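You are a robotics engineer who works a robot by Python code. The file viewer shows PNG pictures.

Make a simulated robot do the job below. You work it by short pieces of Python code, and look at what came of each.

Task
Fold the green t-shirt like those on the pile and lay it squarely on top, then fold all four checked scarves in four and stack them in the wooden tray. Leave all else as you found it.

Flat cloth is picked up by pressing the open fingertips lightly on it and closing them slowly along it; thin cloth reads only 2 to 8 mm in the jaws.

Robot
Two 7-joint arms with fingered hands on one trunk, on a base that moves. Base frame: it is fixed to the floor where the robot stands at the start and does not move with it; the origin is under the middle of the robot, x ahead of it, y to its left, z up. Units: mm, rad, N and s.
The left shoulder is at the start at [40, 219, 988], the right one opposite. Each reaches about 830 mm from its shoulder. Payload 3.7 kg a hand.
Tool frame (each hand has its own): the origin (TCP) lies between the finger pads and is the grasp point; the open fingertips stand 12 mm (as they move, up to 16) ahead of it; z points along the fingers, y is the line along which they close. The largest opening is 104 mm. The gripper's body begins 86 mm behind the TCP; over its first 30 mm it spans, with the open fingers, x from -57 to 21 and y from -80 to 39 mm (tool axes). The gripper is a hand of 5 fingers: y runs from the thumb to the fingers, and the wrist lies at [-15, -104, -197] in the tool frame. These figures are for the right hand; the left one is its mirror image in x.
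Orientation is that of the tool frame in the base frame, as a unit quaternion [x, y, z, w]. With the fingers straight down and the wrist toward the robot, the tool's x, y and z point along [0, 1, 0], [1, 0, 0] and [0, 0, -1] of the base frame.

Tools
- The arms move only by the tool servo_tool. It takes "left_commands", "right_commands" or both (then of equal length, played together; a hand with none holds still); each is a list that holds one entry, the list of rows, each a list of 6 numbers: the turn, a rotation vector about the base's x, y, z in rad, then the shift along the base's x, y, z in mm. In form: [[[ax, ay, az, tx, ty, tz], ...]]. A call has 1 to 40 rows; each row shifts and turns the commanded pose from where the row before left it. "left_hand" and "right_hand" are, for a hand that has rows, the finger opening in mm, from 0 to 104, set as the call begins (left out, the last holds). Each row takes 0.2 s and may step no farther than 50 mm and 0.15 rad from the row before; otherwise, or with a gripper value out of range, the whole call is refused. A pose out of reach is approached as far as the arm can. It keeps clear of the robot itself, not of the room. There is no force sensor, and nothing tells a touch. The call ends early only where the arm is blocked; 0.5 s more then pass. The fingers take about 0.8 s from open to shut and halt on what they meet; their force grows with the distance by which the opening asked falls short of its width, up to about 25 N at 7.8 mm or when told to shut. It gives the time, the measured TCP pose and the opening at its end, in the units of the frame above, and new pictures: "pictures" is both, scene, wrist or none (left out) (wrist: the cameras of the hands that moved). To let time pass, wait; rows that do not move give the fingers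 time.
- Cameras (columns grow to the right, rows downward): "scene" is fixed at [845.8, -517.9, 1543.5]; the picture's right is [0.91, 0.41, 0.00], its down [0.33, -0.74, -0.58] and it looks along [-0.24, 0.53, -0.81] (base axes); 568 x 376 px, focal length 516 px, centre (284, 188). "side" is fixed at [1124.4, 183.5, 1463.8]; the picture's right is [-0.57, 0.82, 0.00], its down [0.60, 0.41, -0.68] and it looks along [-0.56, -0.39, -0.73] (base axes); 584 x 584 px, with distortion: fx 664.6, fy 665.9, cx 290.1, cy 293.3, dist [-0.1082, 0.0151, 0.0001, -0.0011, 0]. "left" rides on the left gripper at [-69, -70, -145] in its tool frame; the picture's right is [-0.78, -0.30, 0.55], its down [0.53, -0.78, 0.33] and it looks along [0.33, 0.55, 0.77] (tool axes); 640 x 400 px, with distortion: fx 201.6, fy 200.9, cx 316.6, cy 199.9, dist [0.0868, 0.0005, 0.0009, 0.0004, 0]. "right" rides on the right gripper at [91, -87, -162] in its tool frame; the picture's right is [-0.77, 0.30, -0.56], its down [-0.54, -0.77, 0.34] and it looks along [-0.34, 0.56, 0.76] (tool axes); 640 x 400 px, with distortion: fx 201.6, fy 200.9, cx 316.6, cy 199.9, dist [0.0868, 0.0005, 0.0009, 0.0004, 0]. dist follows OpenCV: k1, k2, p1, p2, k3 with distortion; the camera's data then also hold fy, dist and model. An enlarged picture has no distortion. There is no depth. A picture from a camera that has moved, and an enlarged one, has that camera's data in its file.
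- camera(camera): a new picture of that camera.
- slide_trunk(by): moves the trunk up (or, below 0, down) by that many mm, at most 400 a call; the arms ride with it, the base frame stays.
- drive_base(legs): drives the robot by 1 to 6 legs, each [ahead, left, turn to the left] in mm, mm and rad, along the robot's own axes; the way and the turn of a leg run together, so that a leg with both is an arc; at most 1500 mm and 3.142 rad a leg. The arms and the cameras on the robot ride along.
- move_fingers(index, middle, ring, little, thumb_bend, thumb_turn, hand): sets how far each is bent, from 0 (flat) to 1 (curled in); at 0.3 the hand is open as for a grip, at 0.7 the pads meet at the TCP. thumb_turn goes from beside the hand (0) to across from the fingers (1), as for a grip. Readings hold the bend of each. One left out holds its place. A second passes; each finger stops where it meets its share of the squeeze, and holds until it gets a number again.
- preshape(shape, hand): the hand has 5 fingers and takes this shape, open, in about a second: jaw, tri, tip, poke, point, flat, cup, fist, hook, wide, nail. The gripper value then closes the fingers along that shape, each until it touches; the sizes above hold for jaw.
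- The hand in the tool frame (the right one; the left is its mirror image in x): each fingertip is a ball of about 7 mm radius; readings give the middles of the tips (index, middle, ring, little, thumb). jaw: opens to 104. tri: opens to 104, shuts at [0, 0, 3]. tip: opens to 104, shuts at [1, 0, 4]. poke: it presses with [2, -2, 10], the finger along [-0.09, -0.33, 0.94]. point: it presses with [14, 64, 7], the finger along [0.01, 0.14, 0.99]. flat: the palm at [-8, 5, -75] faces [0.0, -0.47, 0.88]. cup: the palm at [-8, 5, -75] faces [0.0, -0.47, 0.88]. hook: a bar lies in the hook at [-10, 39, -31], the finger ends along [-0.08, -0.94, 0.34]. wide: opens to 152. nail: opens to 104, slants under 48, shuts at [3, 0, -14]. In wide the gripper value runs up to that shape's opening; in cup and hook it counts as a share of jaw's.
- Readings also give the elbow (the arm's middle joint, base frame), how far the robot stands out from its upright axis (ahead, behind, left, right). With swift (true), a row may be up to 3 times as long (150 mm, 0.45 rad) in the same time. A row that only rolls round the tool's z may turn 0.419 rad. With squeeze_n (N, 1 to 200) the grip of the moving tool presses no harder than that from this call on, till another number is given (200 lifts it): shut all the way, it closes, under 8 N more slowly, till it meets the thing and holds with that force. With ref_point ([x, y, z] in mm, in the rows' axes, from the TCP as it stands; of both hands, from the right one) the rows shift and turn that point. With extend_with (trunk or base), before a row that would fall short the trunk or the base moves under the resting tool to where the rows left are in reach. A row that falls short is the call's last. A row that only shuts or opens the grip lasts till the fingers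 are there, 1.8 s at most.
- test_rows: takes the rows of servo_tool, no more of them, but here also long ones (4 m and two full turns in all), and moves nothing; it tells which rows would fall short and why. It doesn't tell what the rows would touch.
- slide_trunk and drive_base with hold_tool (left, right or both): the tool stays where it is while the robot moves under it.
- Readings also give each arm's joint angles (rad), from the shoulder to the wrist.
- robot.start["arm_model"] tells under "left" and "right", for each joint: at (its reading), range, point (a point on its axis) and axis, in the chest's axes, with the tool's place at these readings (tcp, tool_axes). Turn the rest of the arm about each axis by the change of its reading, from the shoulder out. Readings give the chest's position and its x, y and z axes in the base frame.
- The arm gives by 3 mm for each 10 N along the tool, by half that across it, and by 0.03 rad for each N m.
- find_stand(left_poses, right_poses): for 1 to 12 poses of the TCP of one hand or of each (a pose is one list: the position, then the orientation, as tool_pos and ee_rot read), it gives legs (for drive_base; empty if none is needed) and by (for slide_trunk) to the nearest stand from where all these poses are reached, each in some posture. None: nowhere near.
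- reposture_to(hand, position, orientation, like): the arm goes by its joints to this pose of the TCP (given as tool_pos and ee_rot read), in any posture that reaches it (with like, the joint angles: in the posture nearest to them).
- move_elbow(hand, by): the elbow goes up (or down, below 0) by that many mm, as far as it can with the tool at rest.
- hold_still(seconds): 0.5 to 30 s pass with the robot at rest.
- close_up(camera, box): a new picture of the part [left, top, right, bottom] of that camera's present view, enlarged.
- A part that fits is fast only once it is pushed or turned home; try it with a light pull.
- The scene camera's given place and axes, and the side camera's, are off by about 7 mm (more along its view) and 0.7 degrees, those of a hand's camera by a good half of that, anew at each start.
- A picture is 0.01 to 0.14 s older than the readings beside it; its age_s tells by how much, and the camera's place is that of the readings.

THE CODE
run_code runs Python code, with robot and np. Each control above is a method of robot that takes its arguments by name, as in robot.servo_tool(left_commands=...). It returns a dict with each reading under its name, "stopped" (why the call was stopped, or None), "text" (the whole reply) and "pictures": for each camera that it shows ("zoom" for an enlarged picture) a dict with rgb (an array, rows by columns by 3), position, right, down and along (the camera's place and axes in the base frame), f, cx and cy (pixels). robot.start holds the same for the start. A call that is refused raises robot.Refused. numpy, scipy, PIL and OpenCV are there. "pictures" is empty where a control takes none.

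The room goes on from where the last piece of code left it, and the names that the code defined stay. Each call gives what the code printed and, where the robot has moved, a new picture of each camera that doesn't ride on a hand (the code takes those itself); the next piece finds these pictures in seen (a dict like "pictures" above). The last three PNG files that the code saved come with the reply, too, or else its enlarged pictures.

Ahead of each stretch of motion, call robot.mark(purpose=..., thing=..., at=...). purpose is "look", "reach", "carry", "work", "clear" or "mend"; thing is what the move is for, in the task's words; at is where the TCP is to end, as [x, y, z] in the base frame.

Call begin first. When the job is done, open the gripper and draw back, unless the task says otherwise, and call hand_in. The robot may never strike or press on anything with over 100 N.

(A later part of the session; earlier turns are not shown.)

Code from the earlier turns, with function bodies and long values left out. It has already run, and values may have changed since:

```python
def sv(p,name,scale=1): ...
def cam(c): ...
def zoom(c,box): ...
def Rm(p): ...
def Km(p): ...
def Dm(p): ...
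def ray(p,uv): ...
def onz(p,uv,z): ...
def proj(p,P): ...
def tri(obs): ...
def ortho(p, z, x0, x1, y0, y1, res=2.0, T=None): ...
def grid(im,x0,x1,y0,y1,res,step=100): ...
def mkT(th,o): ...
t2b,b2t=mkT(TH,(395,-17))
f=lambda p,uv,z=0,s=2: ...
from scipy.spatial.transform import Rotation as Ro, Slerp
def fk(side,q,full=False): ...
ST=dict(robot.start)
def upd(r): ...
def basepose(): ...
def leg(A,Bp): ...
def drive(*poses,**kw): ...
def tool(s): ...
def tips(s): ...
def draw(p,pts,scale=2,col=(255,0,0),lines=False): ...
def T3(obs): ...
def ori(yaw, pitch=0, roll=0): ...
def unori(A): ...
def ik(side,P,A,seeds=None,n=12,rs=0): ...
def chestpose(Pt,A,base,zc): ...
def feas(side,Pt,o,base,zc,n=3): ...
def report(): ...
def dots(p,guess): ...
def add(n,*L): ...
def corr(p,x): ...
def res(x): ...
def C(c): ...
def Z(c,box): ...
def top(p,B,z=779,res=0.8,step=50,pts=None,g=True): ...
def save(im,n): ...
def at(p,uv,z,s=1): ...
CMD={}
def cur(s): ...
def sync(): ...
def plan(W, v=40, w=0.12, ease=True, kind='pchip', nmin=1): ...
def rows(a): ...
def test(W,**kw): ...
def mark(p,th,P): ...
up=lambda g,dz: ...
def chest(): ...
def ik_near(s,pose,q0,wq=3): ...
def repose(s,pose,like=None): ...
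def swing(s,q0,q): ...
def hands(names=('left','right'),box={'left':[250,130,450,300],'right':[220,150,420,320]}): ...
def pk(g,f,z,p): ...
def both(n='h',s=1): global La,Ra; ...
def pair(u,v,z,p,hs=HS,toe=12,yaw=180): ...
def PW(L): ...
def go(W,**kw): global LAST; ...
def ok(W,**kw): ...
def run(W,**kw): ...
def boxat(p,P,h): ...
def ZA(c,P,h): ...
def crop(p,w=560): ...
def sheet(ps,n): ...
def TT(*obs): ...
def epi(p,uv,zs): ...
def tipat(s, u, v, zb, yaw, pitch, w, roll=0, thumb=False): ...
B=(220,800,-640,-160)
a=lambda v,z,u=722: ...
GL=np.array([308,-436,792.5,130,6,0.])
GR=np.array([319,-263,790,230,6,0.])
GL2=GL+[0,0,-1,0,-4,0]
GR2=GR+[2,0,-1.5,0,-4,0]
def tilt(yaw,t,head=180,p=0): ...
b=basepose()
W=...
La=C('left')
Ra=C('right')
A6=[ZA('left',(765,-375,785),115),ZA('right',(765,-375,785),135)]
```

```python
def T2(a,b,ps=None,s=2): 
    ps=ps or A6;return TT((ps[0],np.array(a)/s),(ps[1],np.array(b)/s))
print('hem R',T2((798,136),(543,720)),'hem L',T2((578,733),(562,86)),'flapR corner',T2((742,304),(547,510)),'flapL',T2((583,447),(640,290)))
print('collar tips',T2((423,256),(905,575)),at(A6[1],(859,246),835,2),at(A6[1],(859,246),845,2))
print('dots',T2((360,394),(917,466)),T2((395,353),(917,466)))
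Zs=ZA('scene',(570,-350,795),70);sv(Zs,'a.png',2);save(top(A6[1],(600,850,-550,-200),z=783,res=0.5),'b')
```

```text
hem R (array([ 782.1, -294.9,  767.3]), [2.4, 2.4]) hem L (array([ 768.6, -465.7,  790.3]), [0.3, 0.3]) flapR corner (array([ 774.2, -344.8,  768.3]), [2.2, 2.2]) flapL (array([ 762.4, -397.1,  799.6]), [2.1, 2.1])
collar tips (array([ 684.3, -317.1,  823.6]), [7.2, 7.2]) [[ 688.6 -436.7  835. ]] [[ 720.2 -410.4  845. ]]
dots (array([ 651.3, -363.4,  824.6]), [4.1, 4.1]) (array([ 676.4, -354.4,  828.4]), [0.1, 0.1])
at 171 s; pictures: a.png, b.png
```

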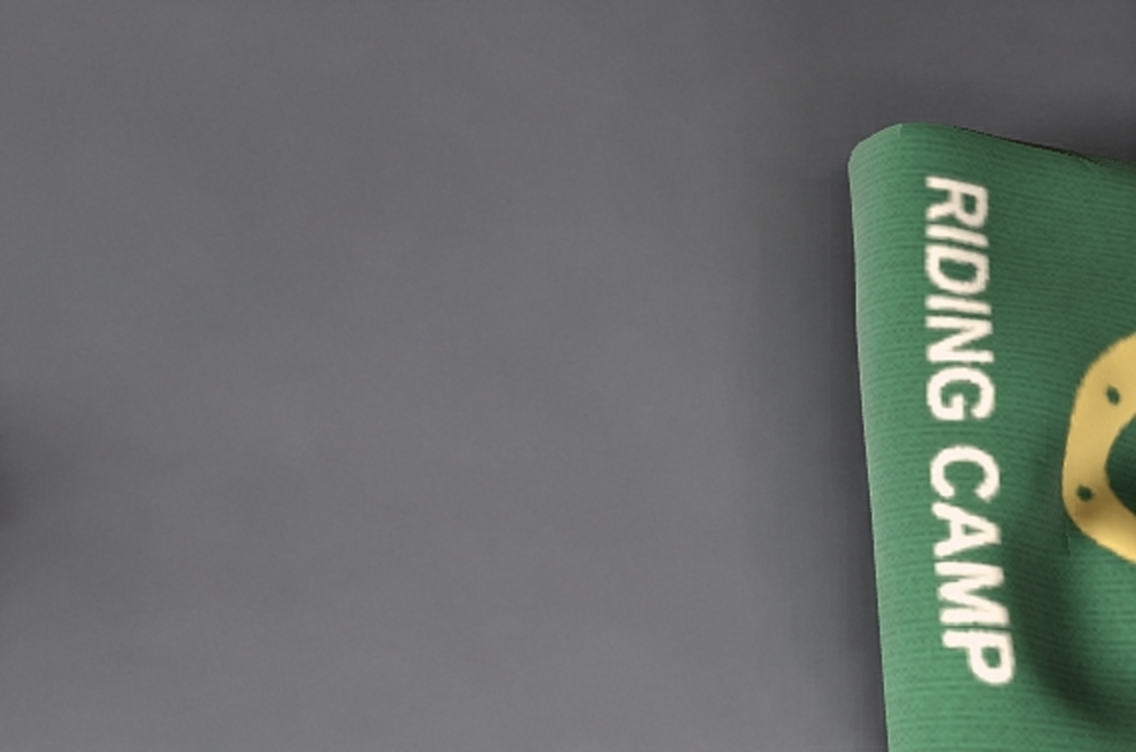

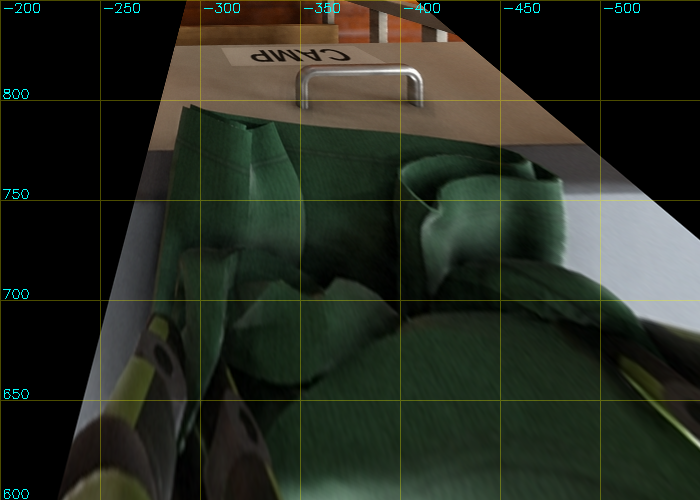

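```python
W={'left':[(672,-460,875,*tilt(124,35,174)),(672,-463,850,*tilt(124,40,174)),(696,-466,818,*tilt(124,45,174))],
   'right':[(690,-289,875,*tilt(224,35,174)),(692,-292,850,*tilt(224,40,174)),(718,-295,818,*tilt(224,45,174))]}
mark('work','green t-shirt',W['left'][-1])
run(W,v=22)
A6=[ZA('left',(750,-375,785),115),ZA('right',(750,-375,785),135)];sv(A6[0],'a.png',2);sv(A6[1],'b.png',2)
save(top(C('scene'),(450,700,-500,-200),z=795,res=0.5),'c')
```

```text
left [ 696.2 -466.3  818.5  114.8   26.9   37.4] err [ 0.2 -0.3  0.5  0.1 -0.1 -0. ] w 0.0 t 173.5
right [ 718.2 -295.   817.8  233.2   27.2  -37.5] err [ 0.2  0.  -0.2 -0.1  0.2 -0. ] w 0.0 t 173.5
at 174 s; pictures: scene, side, a.png, b.png, c.png
```

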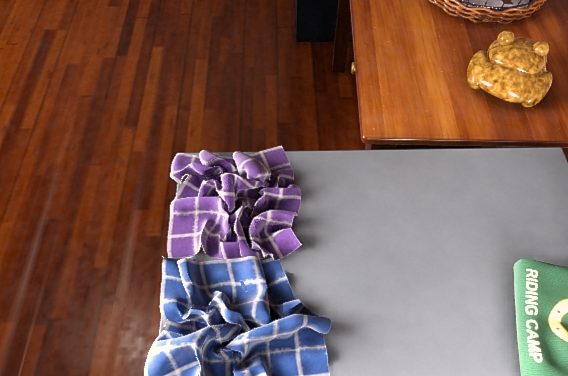

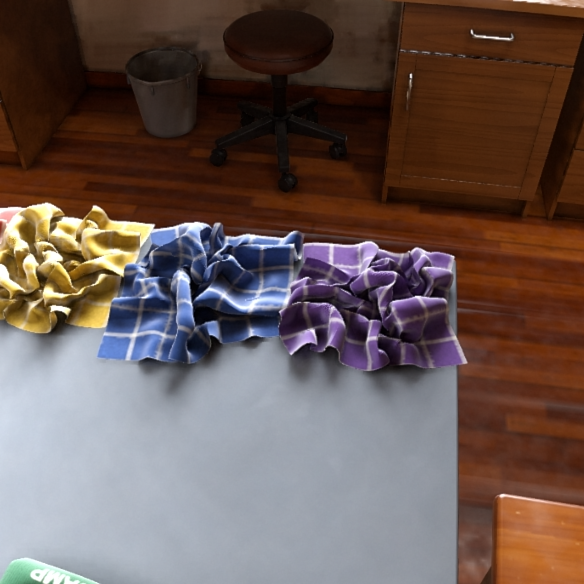

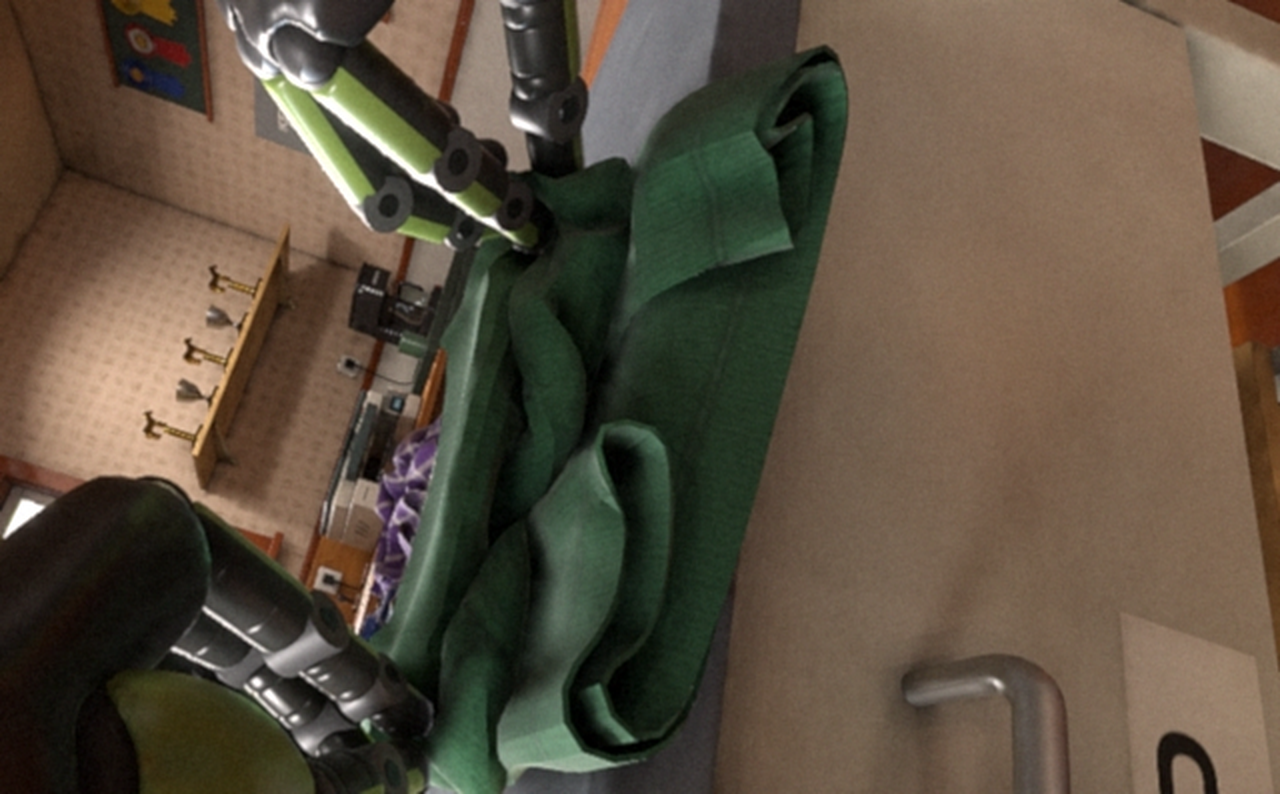

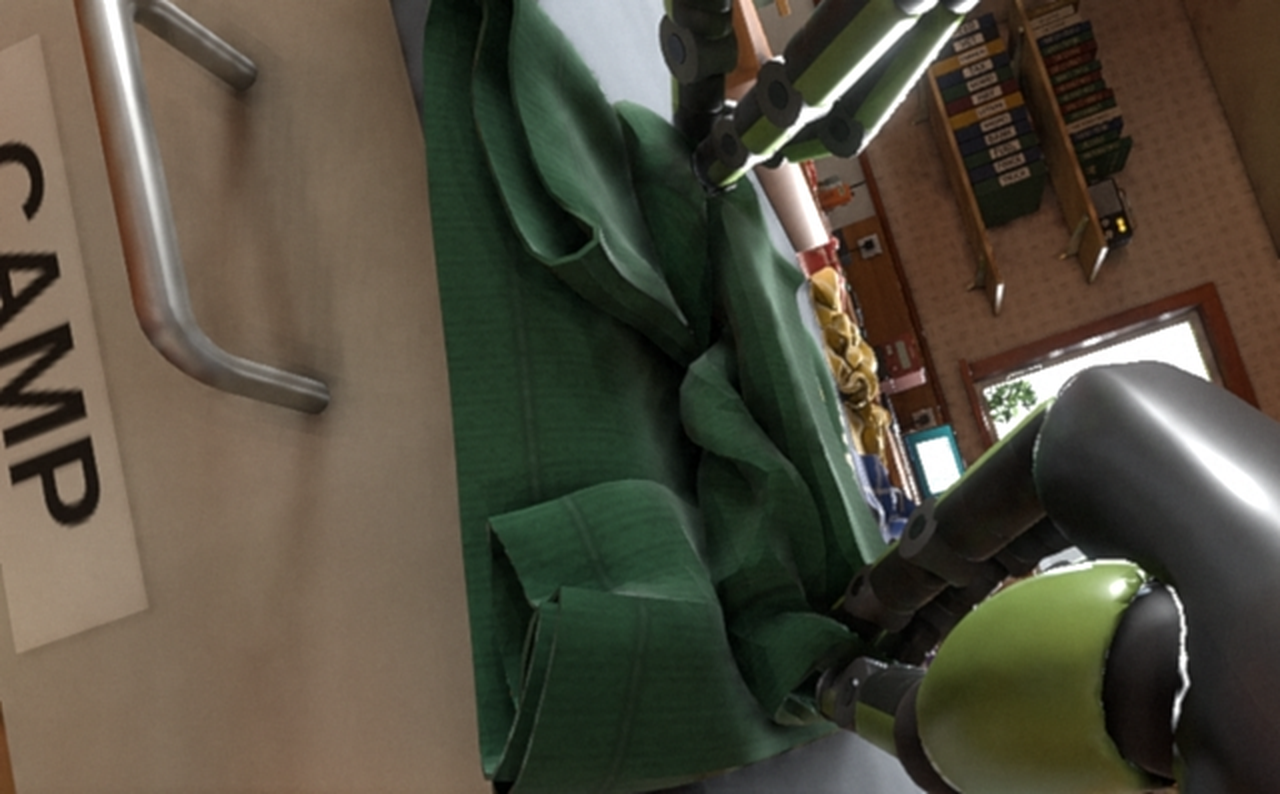

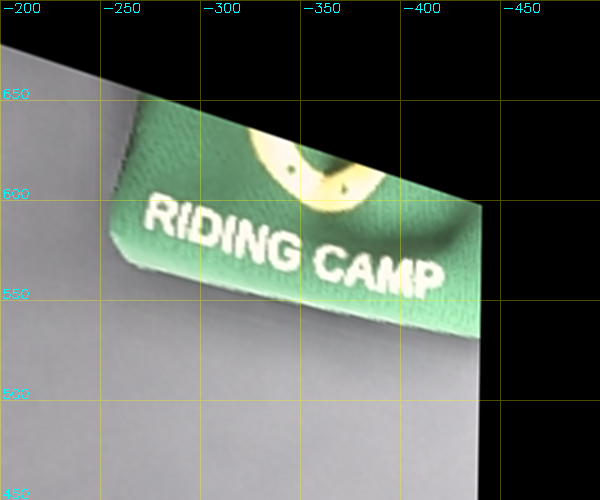

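```python
mark('clear','green t-shirt',(660,-490,900))
a=np.array(CMD['left']);b=np.array(CMD['right'])
run({'left':[a+[0,-3,3,0,0,0]],'right':[b+[0,3,3,0,0,0]]},grip=34,hold=1)
run({'left':[a+[15,-25,35,0,0,0],(660,-500,905,140,0,0)],'right':[b+[15,25,35,0,0,0],(680,-255,905,210,0,0)]},v=32)
La=C('left');Ra=C('right')
B=(480,850,-540,-220)
save(np.hstack([top(La,B,z=805,res=0.5),top(Ra,B,z=805,res=0.5)]),'a')
A6=[ZA('left',(680,-375,805),130),ZA('right',(680,-375,805),130)];sheet(A6,'b')
```

```text
left [ 696.  -469.6  821.2  114.8   26.9   37.4] err [-0.  -0.6  0.2  0.1 -0.1 -0. ] w 30.7 t 174.4
right [ 717.9 -291.7  820.4  233.2   27.2  -37.5] err [-0.1  0.3 -0.6 -0.1  0.2 -0. ] w 31.3 t 174.4
right hand would fall short: row 2, 3, 4 (row 2: joint 4 at its end (1 is at the shoulder); short by 14.0 mm and 0.0 rad; another posture of the arm reaches the last pose; with extend_with the robot looks for a place from which the rows are in reach)
left fingertips at the last pose, as now bent (base frame): [[1184.0, -177.0, 901.0], [1179.0, -193.0, 901.0], [1175.0, -209.0, 905.0], [1169.0, -223.0, 917.0], [1229.0, -195.0, 902.0]]
right fingertips at the last pose, as now bent (base frame): [[1110.0, 19.0, 901.0], [1096.0, 29.0, 901.0], [1083.0, 37.0, 905.0], [1069.0, 45.0, 917.0], [1133.0, 63.0, 902.0]]
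Traceback (most recent call last):
  File "code73", line 5, in <module>
    run({'left':[a+[15,-25,35,0,0,0],(660,-500,905,140,0,0)],'right':[b+[15,25,35,0,0,0],(680,-255,905,210,0,0)]},v=32)
    ~~~^^^^^^^^^^^^^^^^^^^^^^^^^^^^^^^^^^^^^^^^^^^^^^^^^^^^^^^^^^^^^^^^^^^^^^^^^^^^^^^^^^^^^^^^^^^^^^^^^^^^^^^^^^^^^^^^
  File "code34", line 19, in run
    if not ok(W,**pk_): raise RuntimeError('not in reach')
                        ^^^^^^^^^^^^^^^^^^^^^^^^^^^^^^^^^^
RuntimeError: not in reach
at 175 s; pictures: scene, side
```

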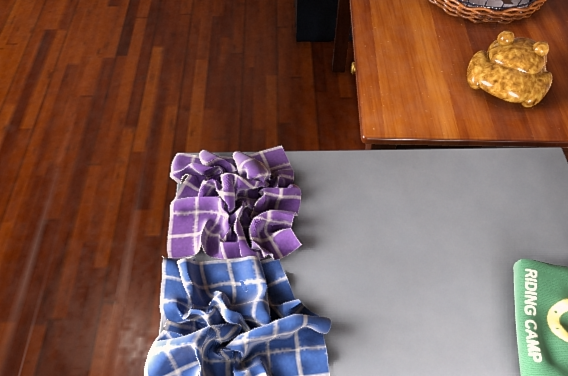

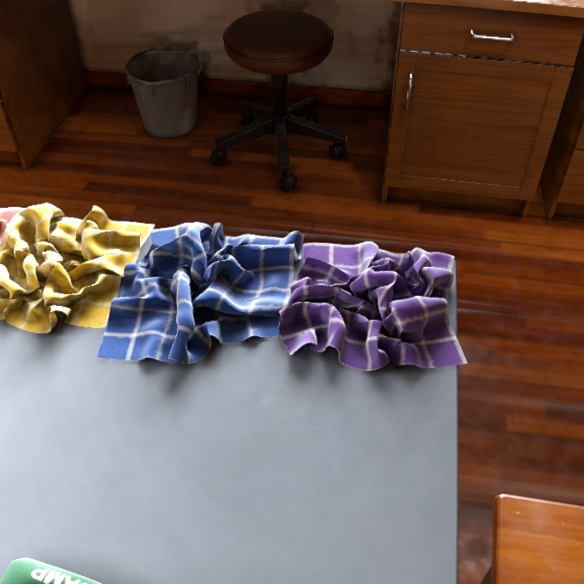

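```python
run({'left':[(700,-492,852,*tilt(126,33,174)),(660,-500,905,140,0,0)],'right':[(720,-270,852,*tilt(222,33,174)),(680,-255,905,210,0,0)]},v=32)
La=C('left');Ra=C('right')
B=(480,850,-540,-220)
save(np.hstack([top(La,B,z=805,res=0.5),top(Ra,B,z=805,res=0.5)]),'a')
A6=[ZA('left',(680,-375,805),130),ZA('right',(680,-375,805),130)];sheet(A6,'b')
```

```text
left [ 660.4 -500.5  905.2  139.8   -0.     0.3] err [ 0.4 -0.5  0.2 -0.2 -0.   0.3] w 35.3 t 177.9
right [ 680.4 -254.7  904.3  209.9    0.    -0.1] err [ 0.4  0.3 -0.7 -0.1  0.  -0.1] w 33.2 t 177.9
b offsets [  0 640]
at 178 s; pictures: scene, side, a.png, b.png
```

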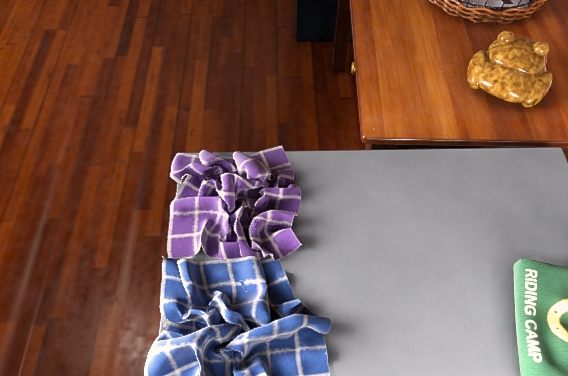

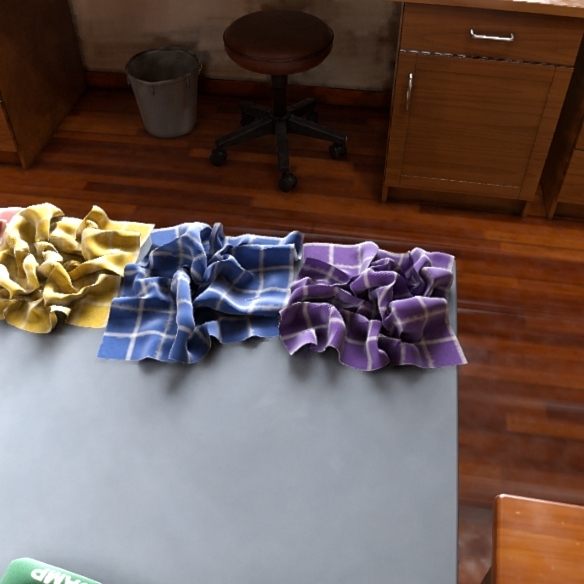

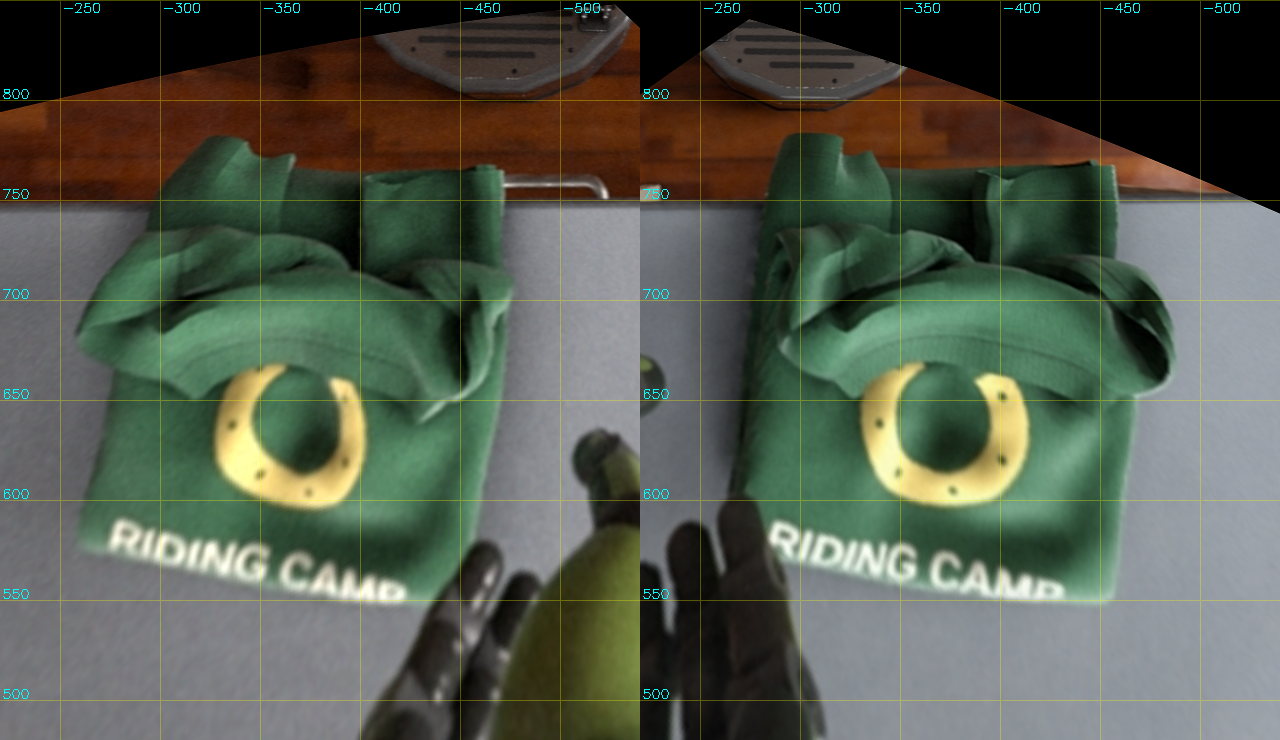

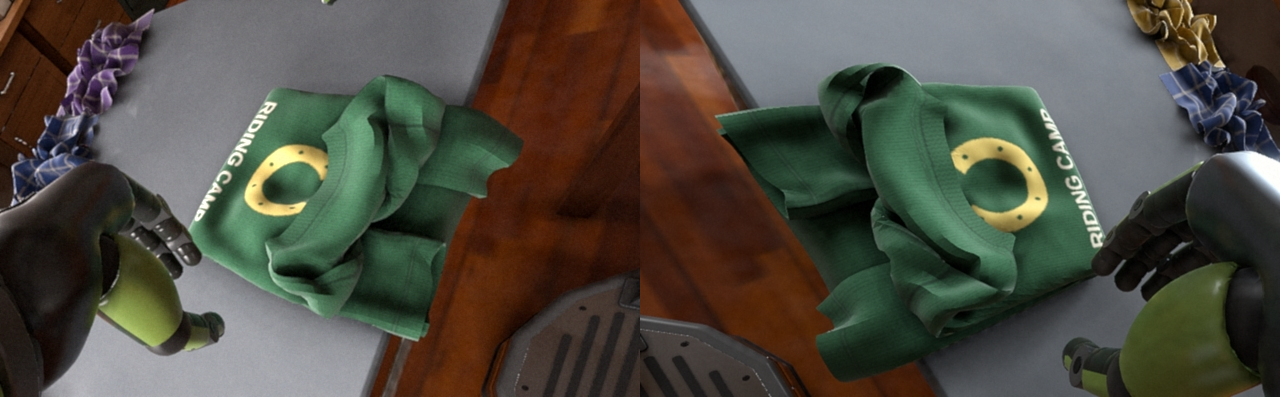

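```python
Bo=(480,850,-540,-220)
def TO(a,b,pa=None,pb=None,z=805,B=None,res=0.5,off=640):
    B=B or Bo;pa=pa or La;pb=pb or Ra
    A=t2b([B[1]-a[1]*res,B[3]-a[0]*res,z]);Bq=t2b([B[1]-b[1]*res,B[3]-(b[0]-off)*res,z])
    return TT((pa,proj(pa,A)[0]),(pb,proj(pb,Bq)[0]))
for n,a,b in[('dot',(232,424),(879,423)),('dot',(260,474),(898,472)),('dot',(308,492),(952,490)),('dot',(344,461),(1002,459)),('dot',(345,398),(1002,396)),('tipR',(196,398),(856,397)),('tipL',(422,420),(1116,405)),('cornerR',(77,335),(779,345)),('cornerL',(465,385),(1168,380)),('text R',(112,530),(775,532)),('text P',(403,595),(1062,592)),('hemL',(497,166),(1100,161))]:
    print(n,TO(a,b))
```

```text
dot (array([ 640.3, -338.5,  808.8]), [0.3, 0.3])
dot (array([ 612.8, -349.4,  803.8]), [0.4, 0.4])
dot (array([ 605.9, -375.2,  807.1]), [0.5, 0.5])
dot (array([ 625.7, -396.3,  814.4]), [0.6, 0.6])
dot (array([ 655.8, -396.6,  813.9]), [0.5, 0.5])
tipR (array([ 656.4, -325.9,  815.6]), [0.4, 0.4])
tipL (array([ 657.3, -439.4,  831.3]), [3.3, 3.3])
cornerR (array([ 691.8, -288.4,  836.7]), [1.8, 1.8])
cornerL (array([ 672.2, -459.1,  834.5]), [1.3, 1.3])
text R (array([ 594. , -287.1,  817.5]), [0.1, 0.1])
text P (array([ 561.9, -425. ,  814.9]), [0.8, 0.8])
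hemL (array([ 767.9, -465.1,  784. ]), [1.5, 1.5])
at 178 s; pictures: none, as the robot has not moved
```

```python
ZOFF={'left':3.5,'right':0.5}
l=lambda u,z:tipat('left',u,-436-0.11*(u-650),z,150,-10,100)
r_=lambda u,z:tipat('right',u+16,-309-0.11*(u-650),z,196,-10,100)
mark('work','green t-shirt',l(765,806))
run({'left':[l(622,860),l(624,815)],'right':[r_(622,860),r_(624,811)]},grip=100,v=30)
run({'left':[l(660,812),l(705,813),l(745,808),l(762,808),l(770,850)],'right':[r_(660,808),r_(705,810),r_(745,806),r_(762,806),r_(770,850)]},v=18)
La=C('left');Ra=C('right')
save(np.hstack([top(La,B,z=805,res=0.5),top(Ra,B,z=805,res=0.5)]),'a');both()
```

```text
left [ 674.6 -459.2  840.1  150.3  -10.1    0.1] err [ 0.9 -0.3  0.7  0.3 -0.1  0.1] w 96.0 t 179.6
right [ 694.8 -292.6  832.3  196.1   -9.9    0.2] err [ 0.4  0.5 -0.1  0.1  0.1  0.2] w 95.3 t 179.6
left hand would fall short: row 9, 10 (row 9: joint 4 at its end (1 is at the shoulder); short by 4.0 mm and 0.0 rad; the last pose is in reach with the trunk moved by -100.0 mm; with extend_with the robot looks for a place from which the rows are in reach)
right hand would fall short: row 10 (row 10: joint 4 at its end (1 is at the shoulder); short by 7.0 mm and 0.0 rad; the last pose is in reach with the trunk moved by -50.0 mm; with extend_with the robot looks for a place from which the rows are in reach)
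left fingertips at the last pose, as now bent (base frame): [[1286.0, -87.0, 862.0], [1283.0, -104.0, 861.0], [1280.0, -121.0, 865.0], [1278.0, -136.0, 883.0], [1396.0, -103.0, 883.0]]
r
Traceback (most recent call last):
  File "code76", line 7, in <module>
    run({'left':[l(660,812),l(705,813),l(745,808),l(762,808),l(770,850)],'right':[r_(660,808),r_(705,810),r_(745,806),r_(762,806),r_(770,850)]},v=18)
    ~~~^^^^^^^^^^^^^^^^^^^^^^^^^^^^^^^^^^^^^^^^^^^^^^^^^^^^^^^^^^^^^^^^^^^^^^^^^^^^^^^^^^^^^^^^^^^^^^^^^^^^^^^^^^^^^^^^^^^^^^^^^^^^^^^^^^^^^^^^^^^^^^
  File "code34", line 19, in run
    if not ok(W,**pk_): raise RuntimeError('not in reach')
                        ^^^^^^^^^^^^^^^^^^^^^^^^^^^^^^^^^^
RuntimeError: not in reach
at 180 s; pictures: scene, side
```

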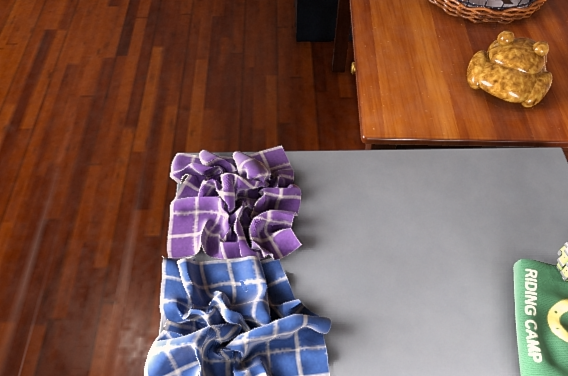

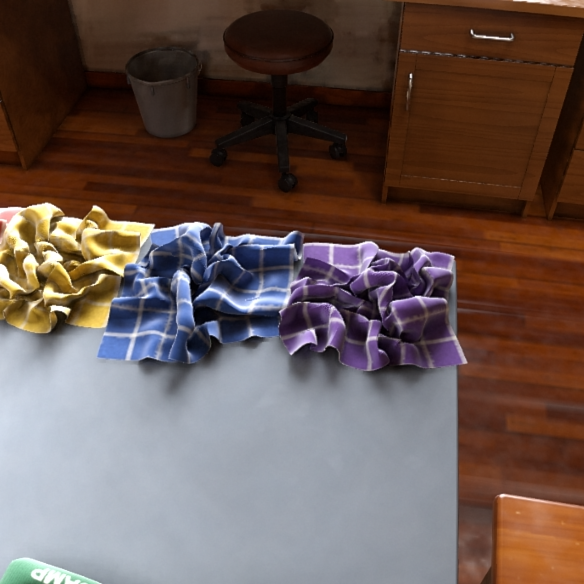

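```python
b=basepose();drive((b[0]+75,b[1]-8,b[2]));sync();print(CMD)
La=C('left');Ra=C('right')
save(np.hstack([top(La,B,z=805,res=0.5),top(Ra,B,z=805,res=0.5)]),'a');both()
```

```text
base [1198.9 -378.6  179.1] t 184.6
{'left': array([ 749.5, -466.5,  840. ,  150.3,  -10.1,    0.1]), 'right': array([ 770. , -300.6,  832.1,  196.2,   -9.9,    0.2])}
at 185 s; pictures: scene, side, a.png, h.png
```

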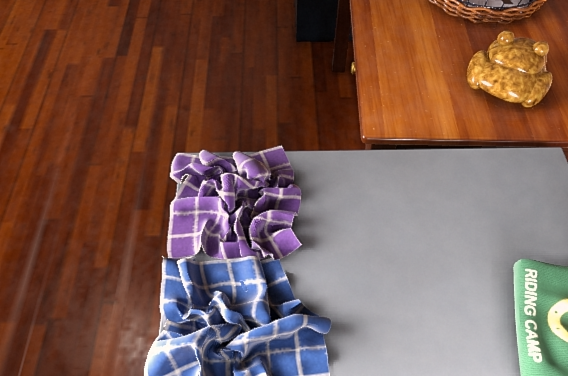

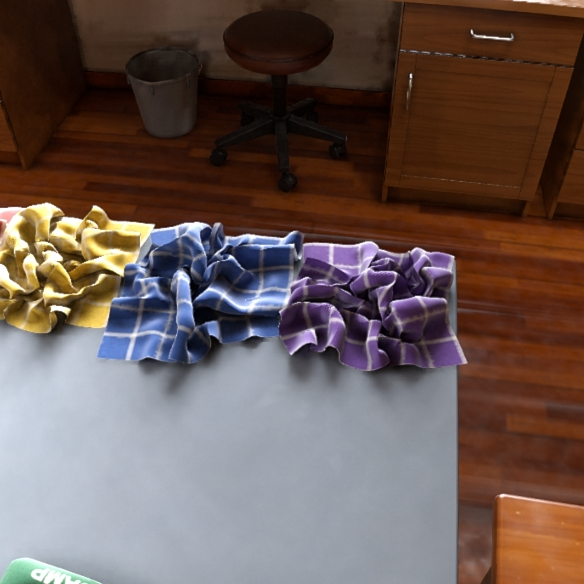

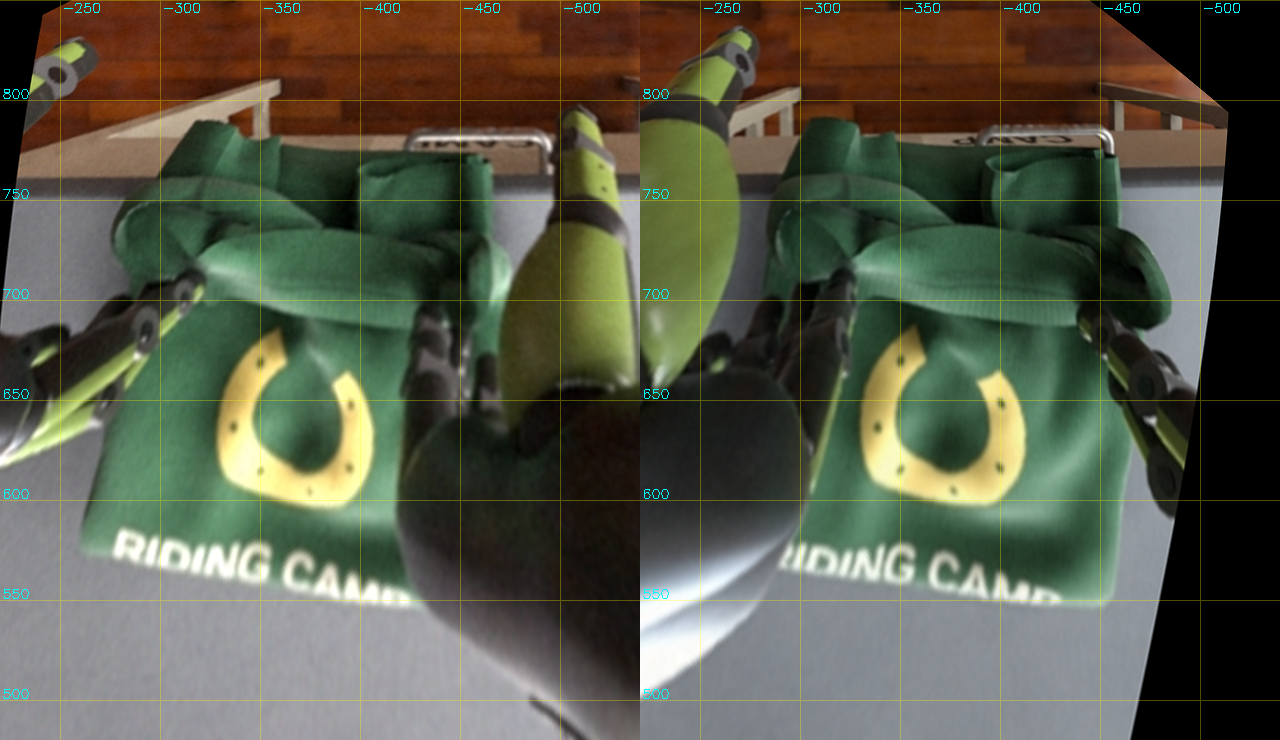

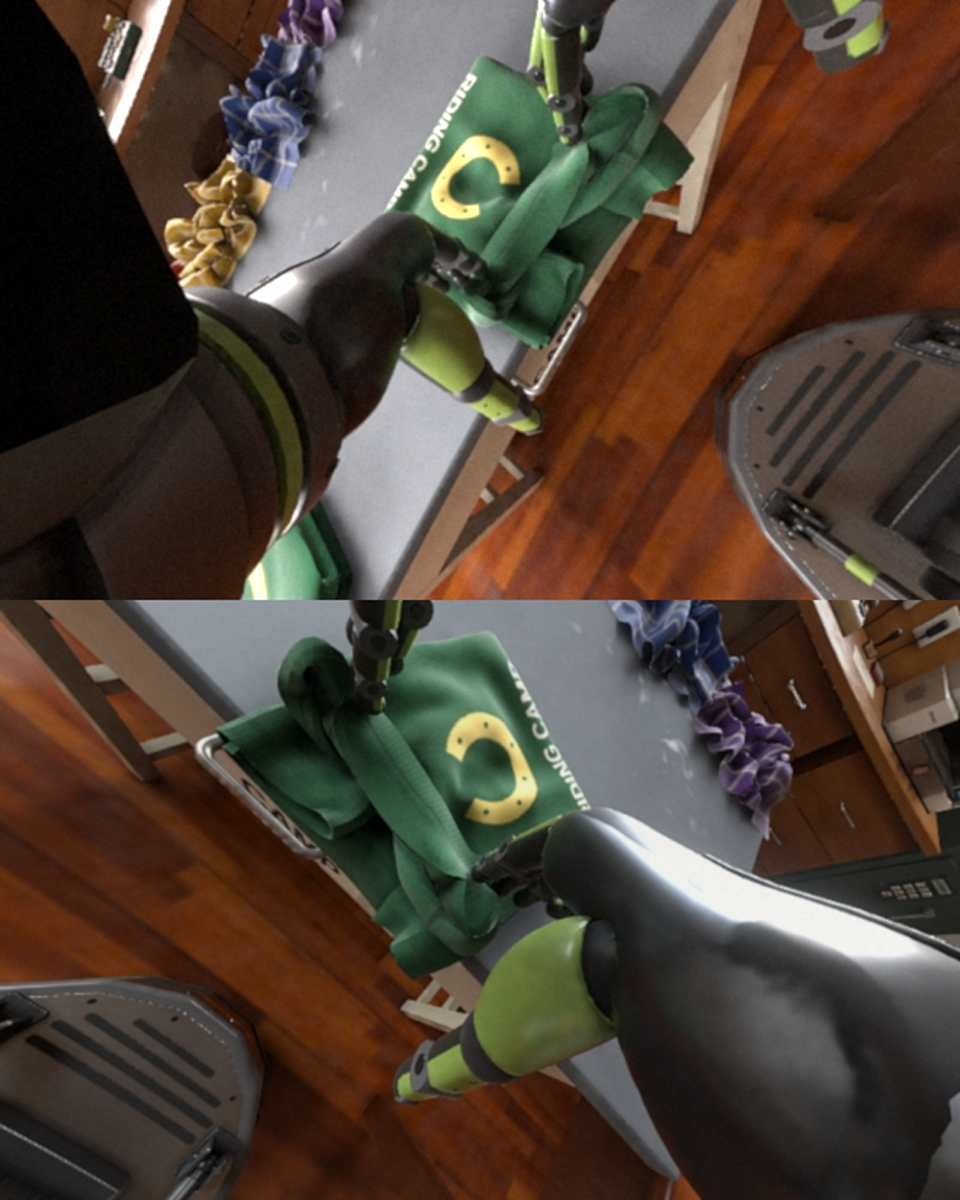

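```python
run({'left':[l(725,808),l(760,803),l(785,801),l(792,830),l(770,880)],'right':[r_(725,805),r_(760,801),r_(785,799),r_(792,830),r_(770,880)]},v=18)
La=C('left');Ra=C('right')
save(np.hstack([top(La,B,z=805,res=0.5),top(Ra,B,z=805,res=0.5)]),'a');both()
```

```text
left [ 819.4 -475.6  904.9  150.2  -10.1    0.2] err [-0.3 -0.6  0.5  0.2 -0.1  0.2] w 96.0 t 187.2
right [ 840.8 -309.   901.6  196.2   -9.9    0.1] err [0.3 0.2 0.2 0.2 0.1 0.1] w 95.3 t 187.2
at 187 s; pictures: scene, side, a.png, h.png
```

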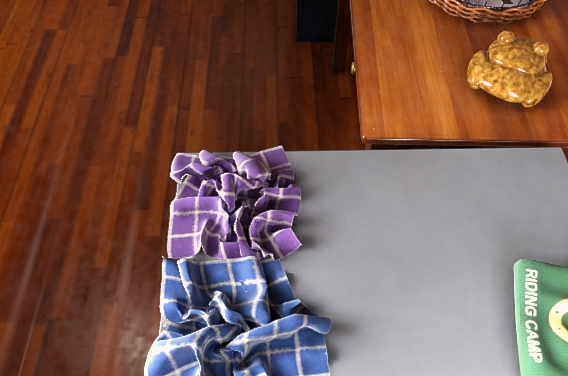

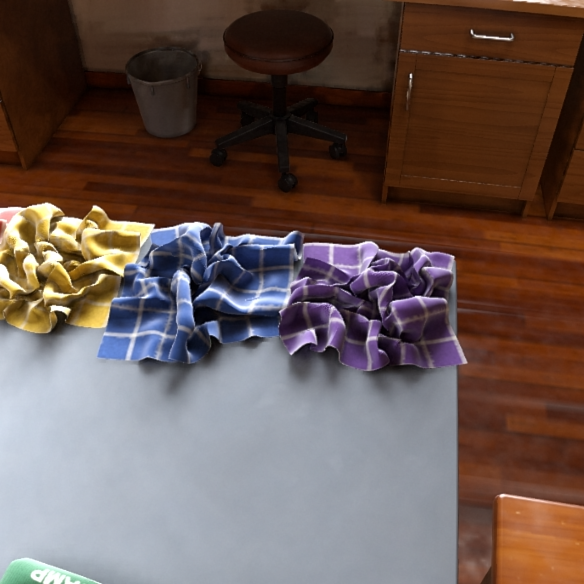

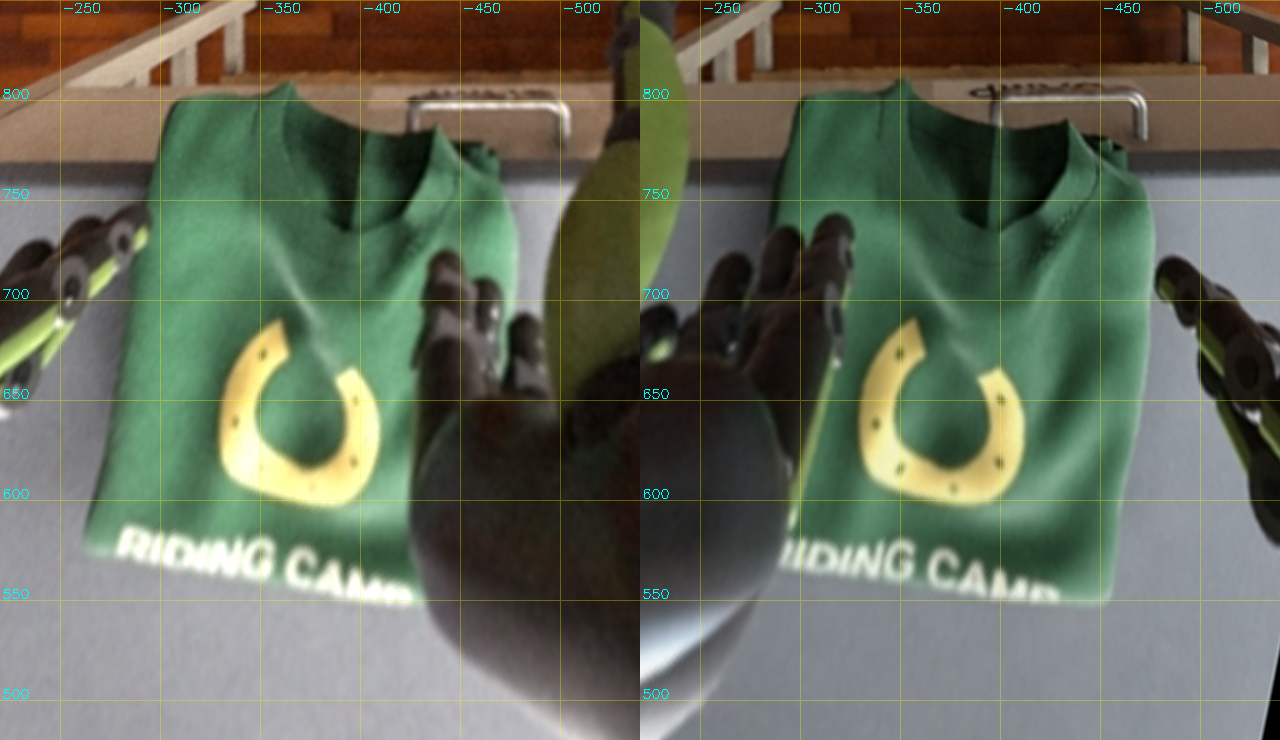

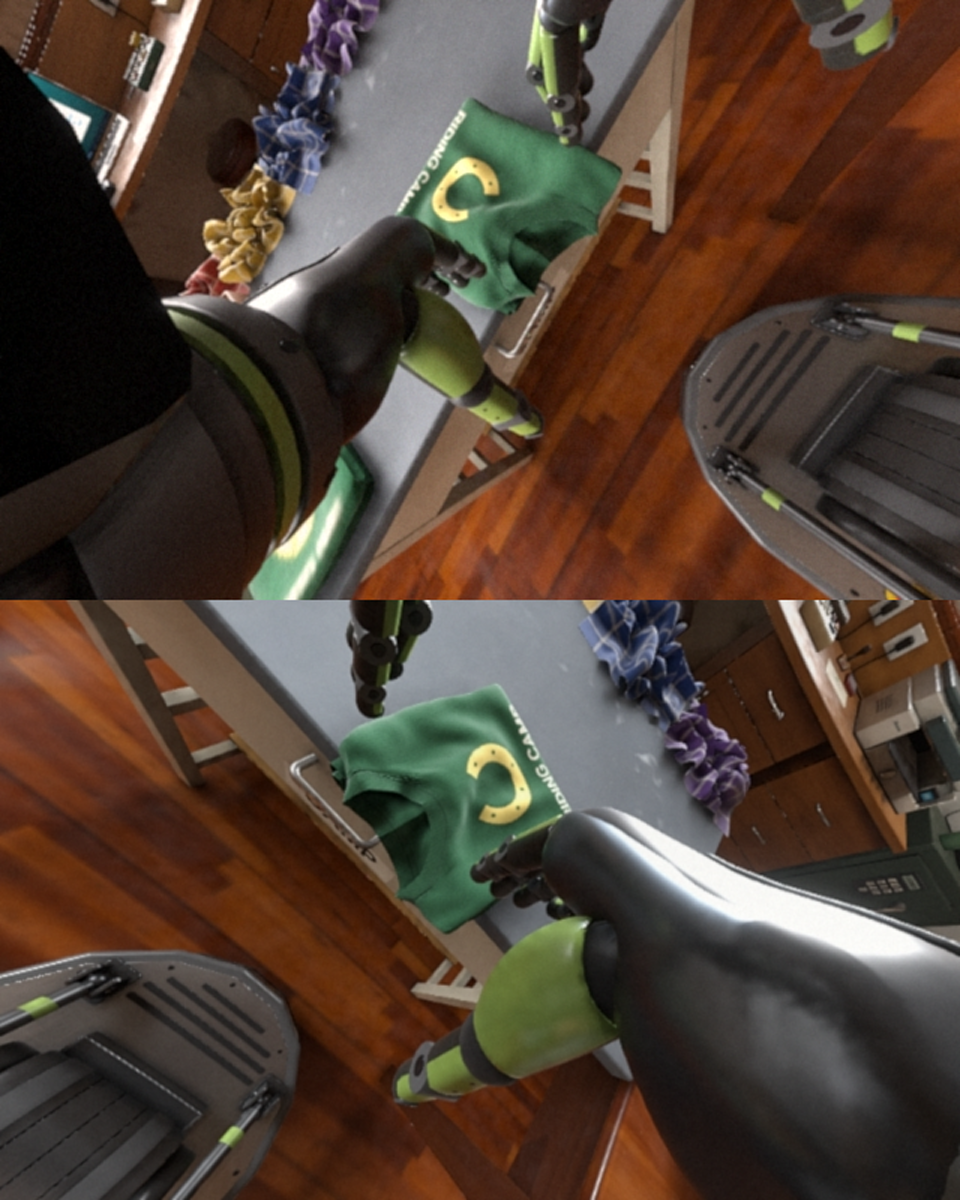

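```python
A6=[ZA('left',(760,-385,790),85),ZA('right',(760,-385,790),95)];sv(A6[0],'a.png',2);sv(A6[1],'b.png',2)
for n,a,b in[('tipR',(290,84),(903,78)),('tipL',(437,126),(1068,120)),('shR',(175,100),(803,96)),('hemL',(497,148),(1124,146)),('handle',(560,108),(1143,100))]:
    print(n,TO(a,b))
```

```text
tipR (array([ 790.1, -349.2,  749.9]), [1.5, 1.5])
tipL (array([ 782.5, -438.3,  791.2]), [1.4, 1.4])
shR (array([ 791.5, -295.3,  780.2]), [0.9, 0.9])
hemL (array([ 766.9, -470.3,  785. ]), [0.3, 0.3])
handle (array([ 753.1, -523. ,  692. ]), [2.0, 2.0])
at 187 s; pictures: a.png, b.png
```

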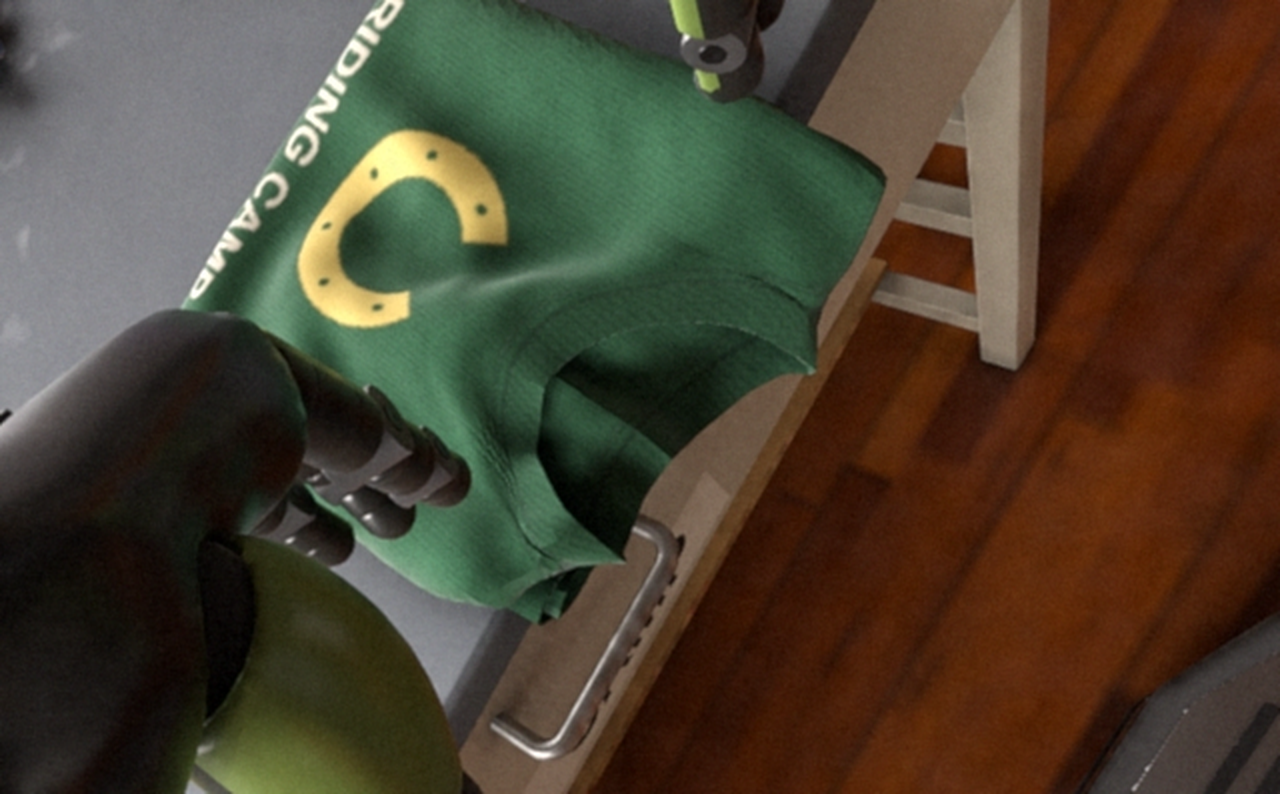

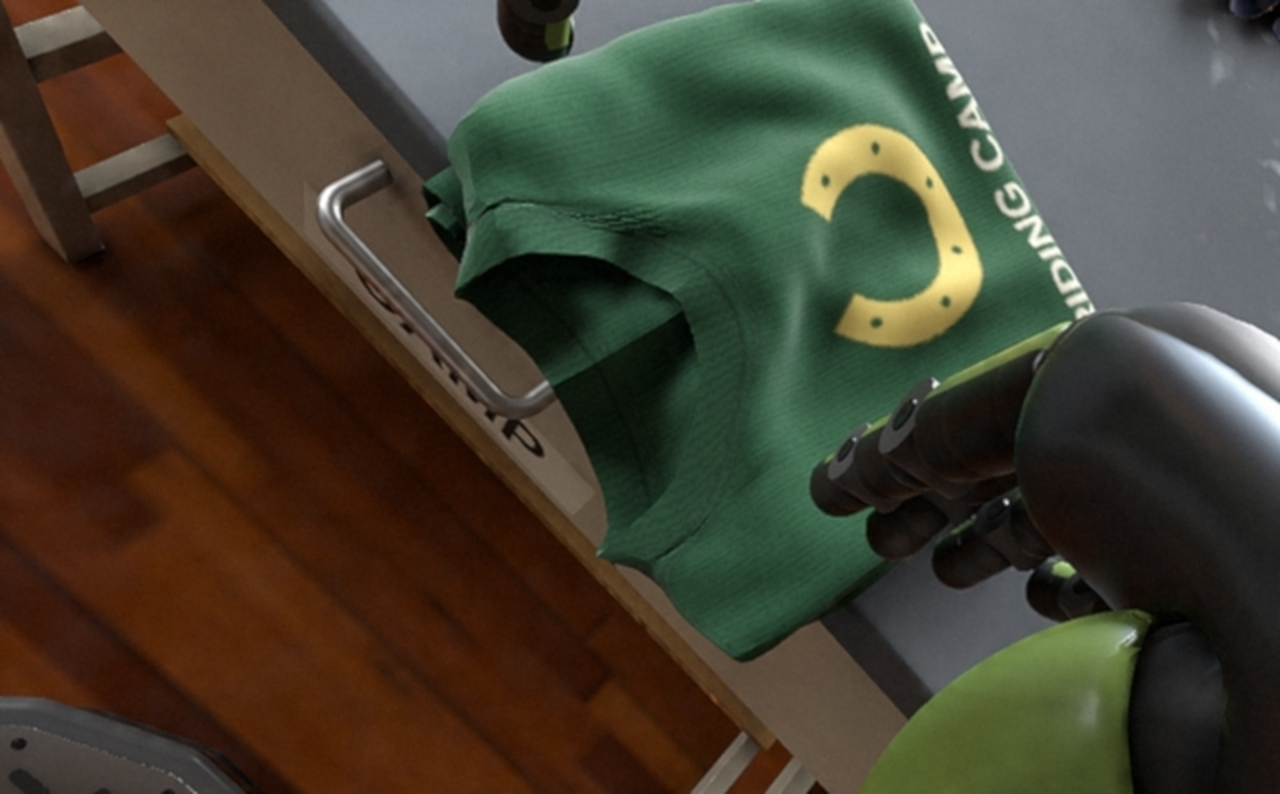

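```python
PL=np.array([806,-458,786,154,68,0.]);PR=np.array([822,-316,776,192,68,0.])
mark('reach','green t-shirt',PL)
run({'left':[(815,-470,865,152,35,0),PL],'right':[(832,-312,860,194,35,0),PR]},grip=70,v=35,w=0.14)
report()
A6=[ZA('left',(765,-385,785),125),ZA('right',(765,-385,785),125)];sv(A6[0],'a.png',2);sv(A6[1],'b.png',2)
```

```text
left hand would fall short: row 4, 5, 6, 7, 8, 9, 10, 11 (row 4: joint 4 at its end (1 is at the shoulder); short by 7.0 mm and 0.122 rad; another posture of the arm reaches the last pose; with extend_with the robot looks for a place from which the rows are in reach)
right hand would fall short: row 4, 5, 6, 7, 8, 9, 10, 11 (row 4: joint 4 at its end (1 is at the shoulder); short by 8.0 mm and 0.122 rad; another posture of the arm reaches the last pose; with extend_with the robot looks for a place from which the rows are in reach)
left fingertips at the last pose, as now bent (base frame): [[1295.0, -82.0, 835.0], [1294.0, -99.0, 837.0], [1297.0, -116.0, 840.0], [1315.0, -131.0, 844.0], [133
Traceback (most recent call last):
  File "code80", line 4, in <module>
    run({'left':[(815,-470,865,152,35,0),PL],'right':[(832,-312,860,194,35,0),PR]},grip=70,v=35,w=0.14)
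    ~~~^^^^^^^^^^^^^^^^^^^^^^^^^^^^^^^^^^^^^^^^^^^^^^^^^^^^^^^^^^^^^^^^^^^^^^^^^^^^^^^^^^^^^^^^^^^^^^^^
  File "code34", line 19, in run
    if not ok(W,**pk_): raise RuntimeError('not in reach')
                        ^^^^^^^^^^^^^^^^^^^^^^^^^^^^^^^^^^
RuntimeError: not in reach
at 187 s; pictures: scene, side
```

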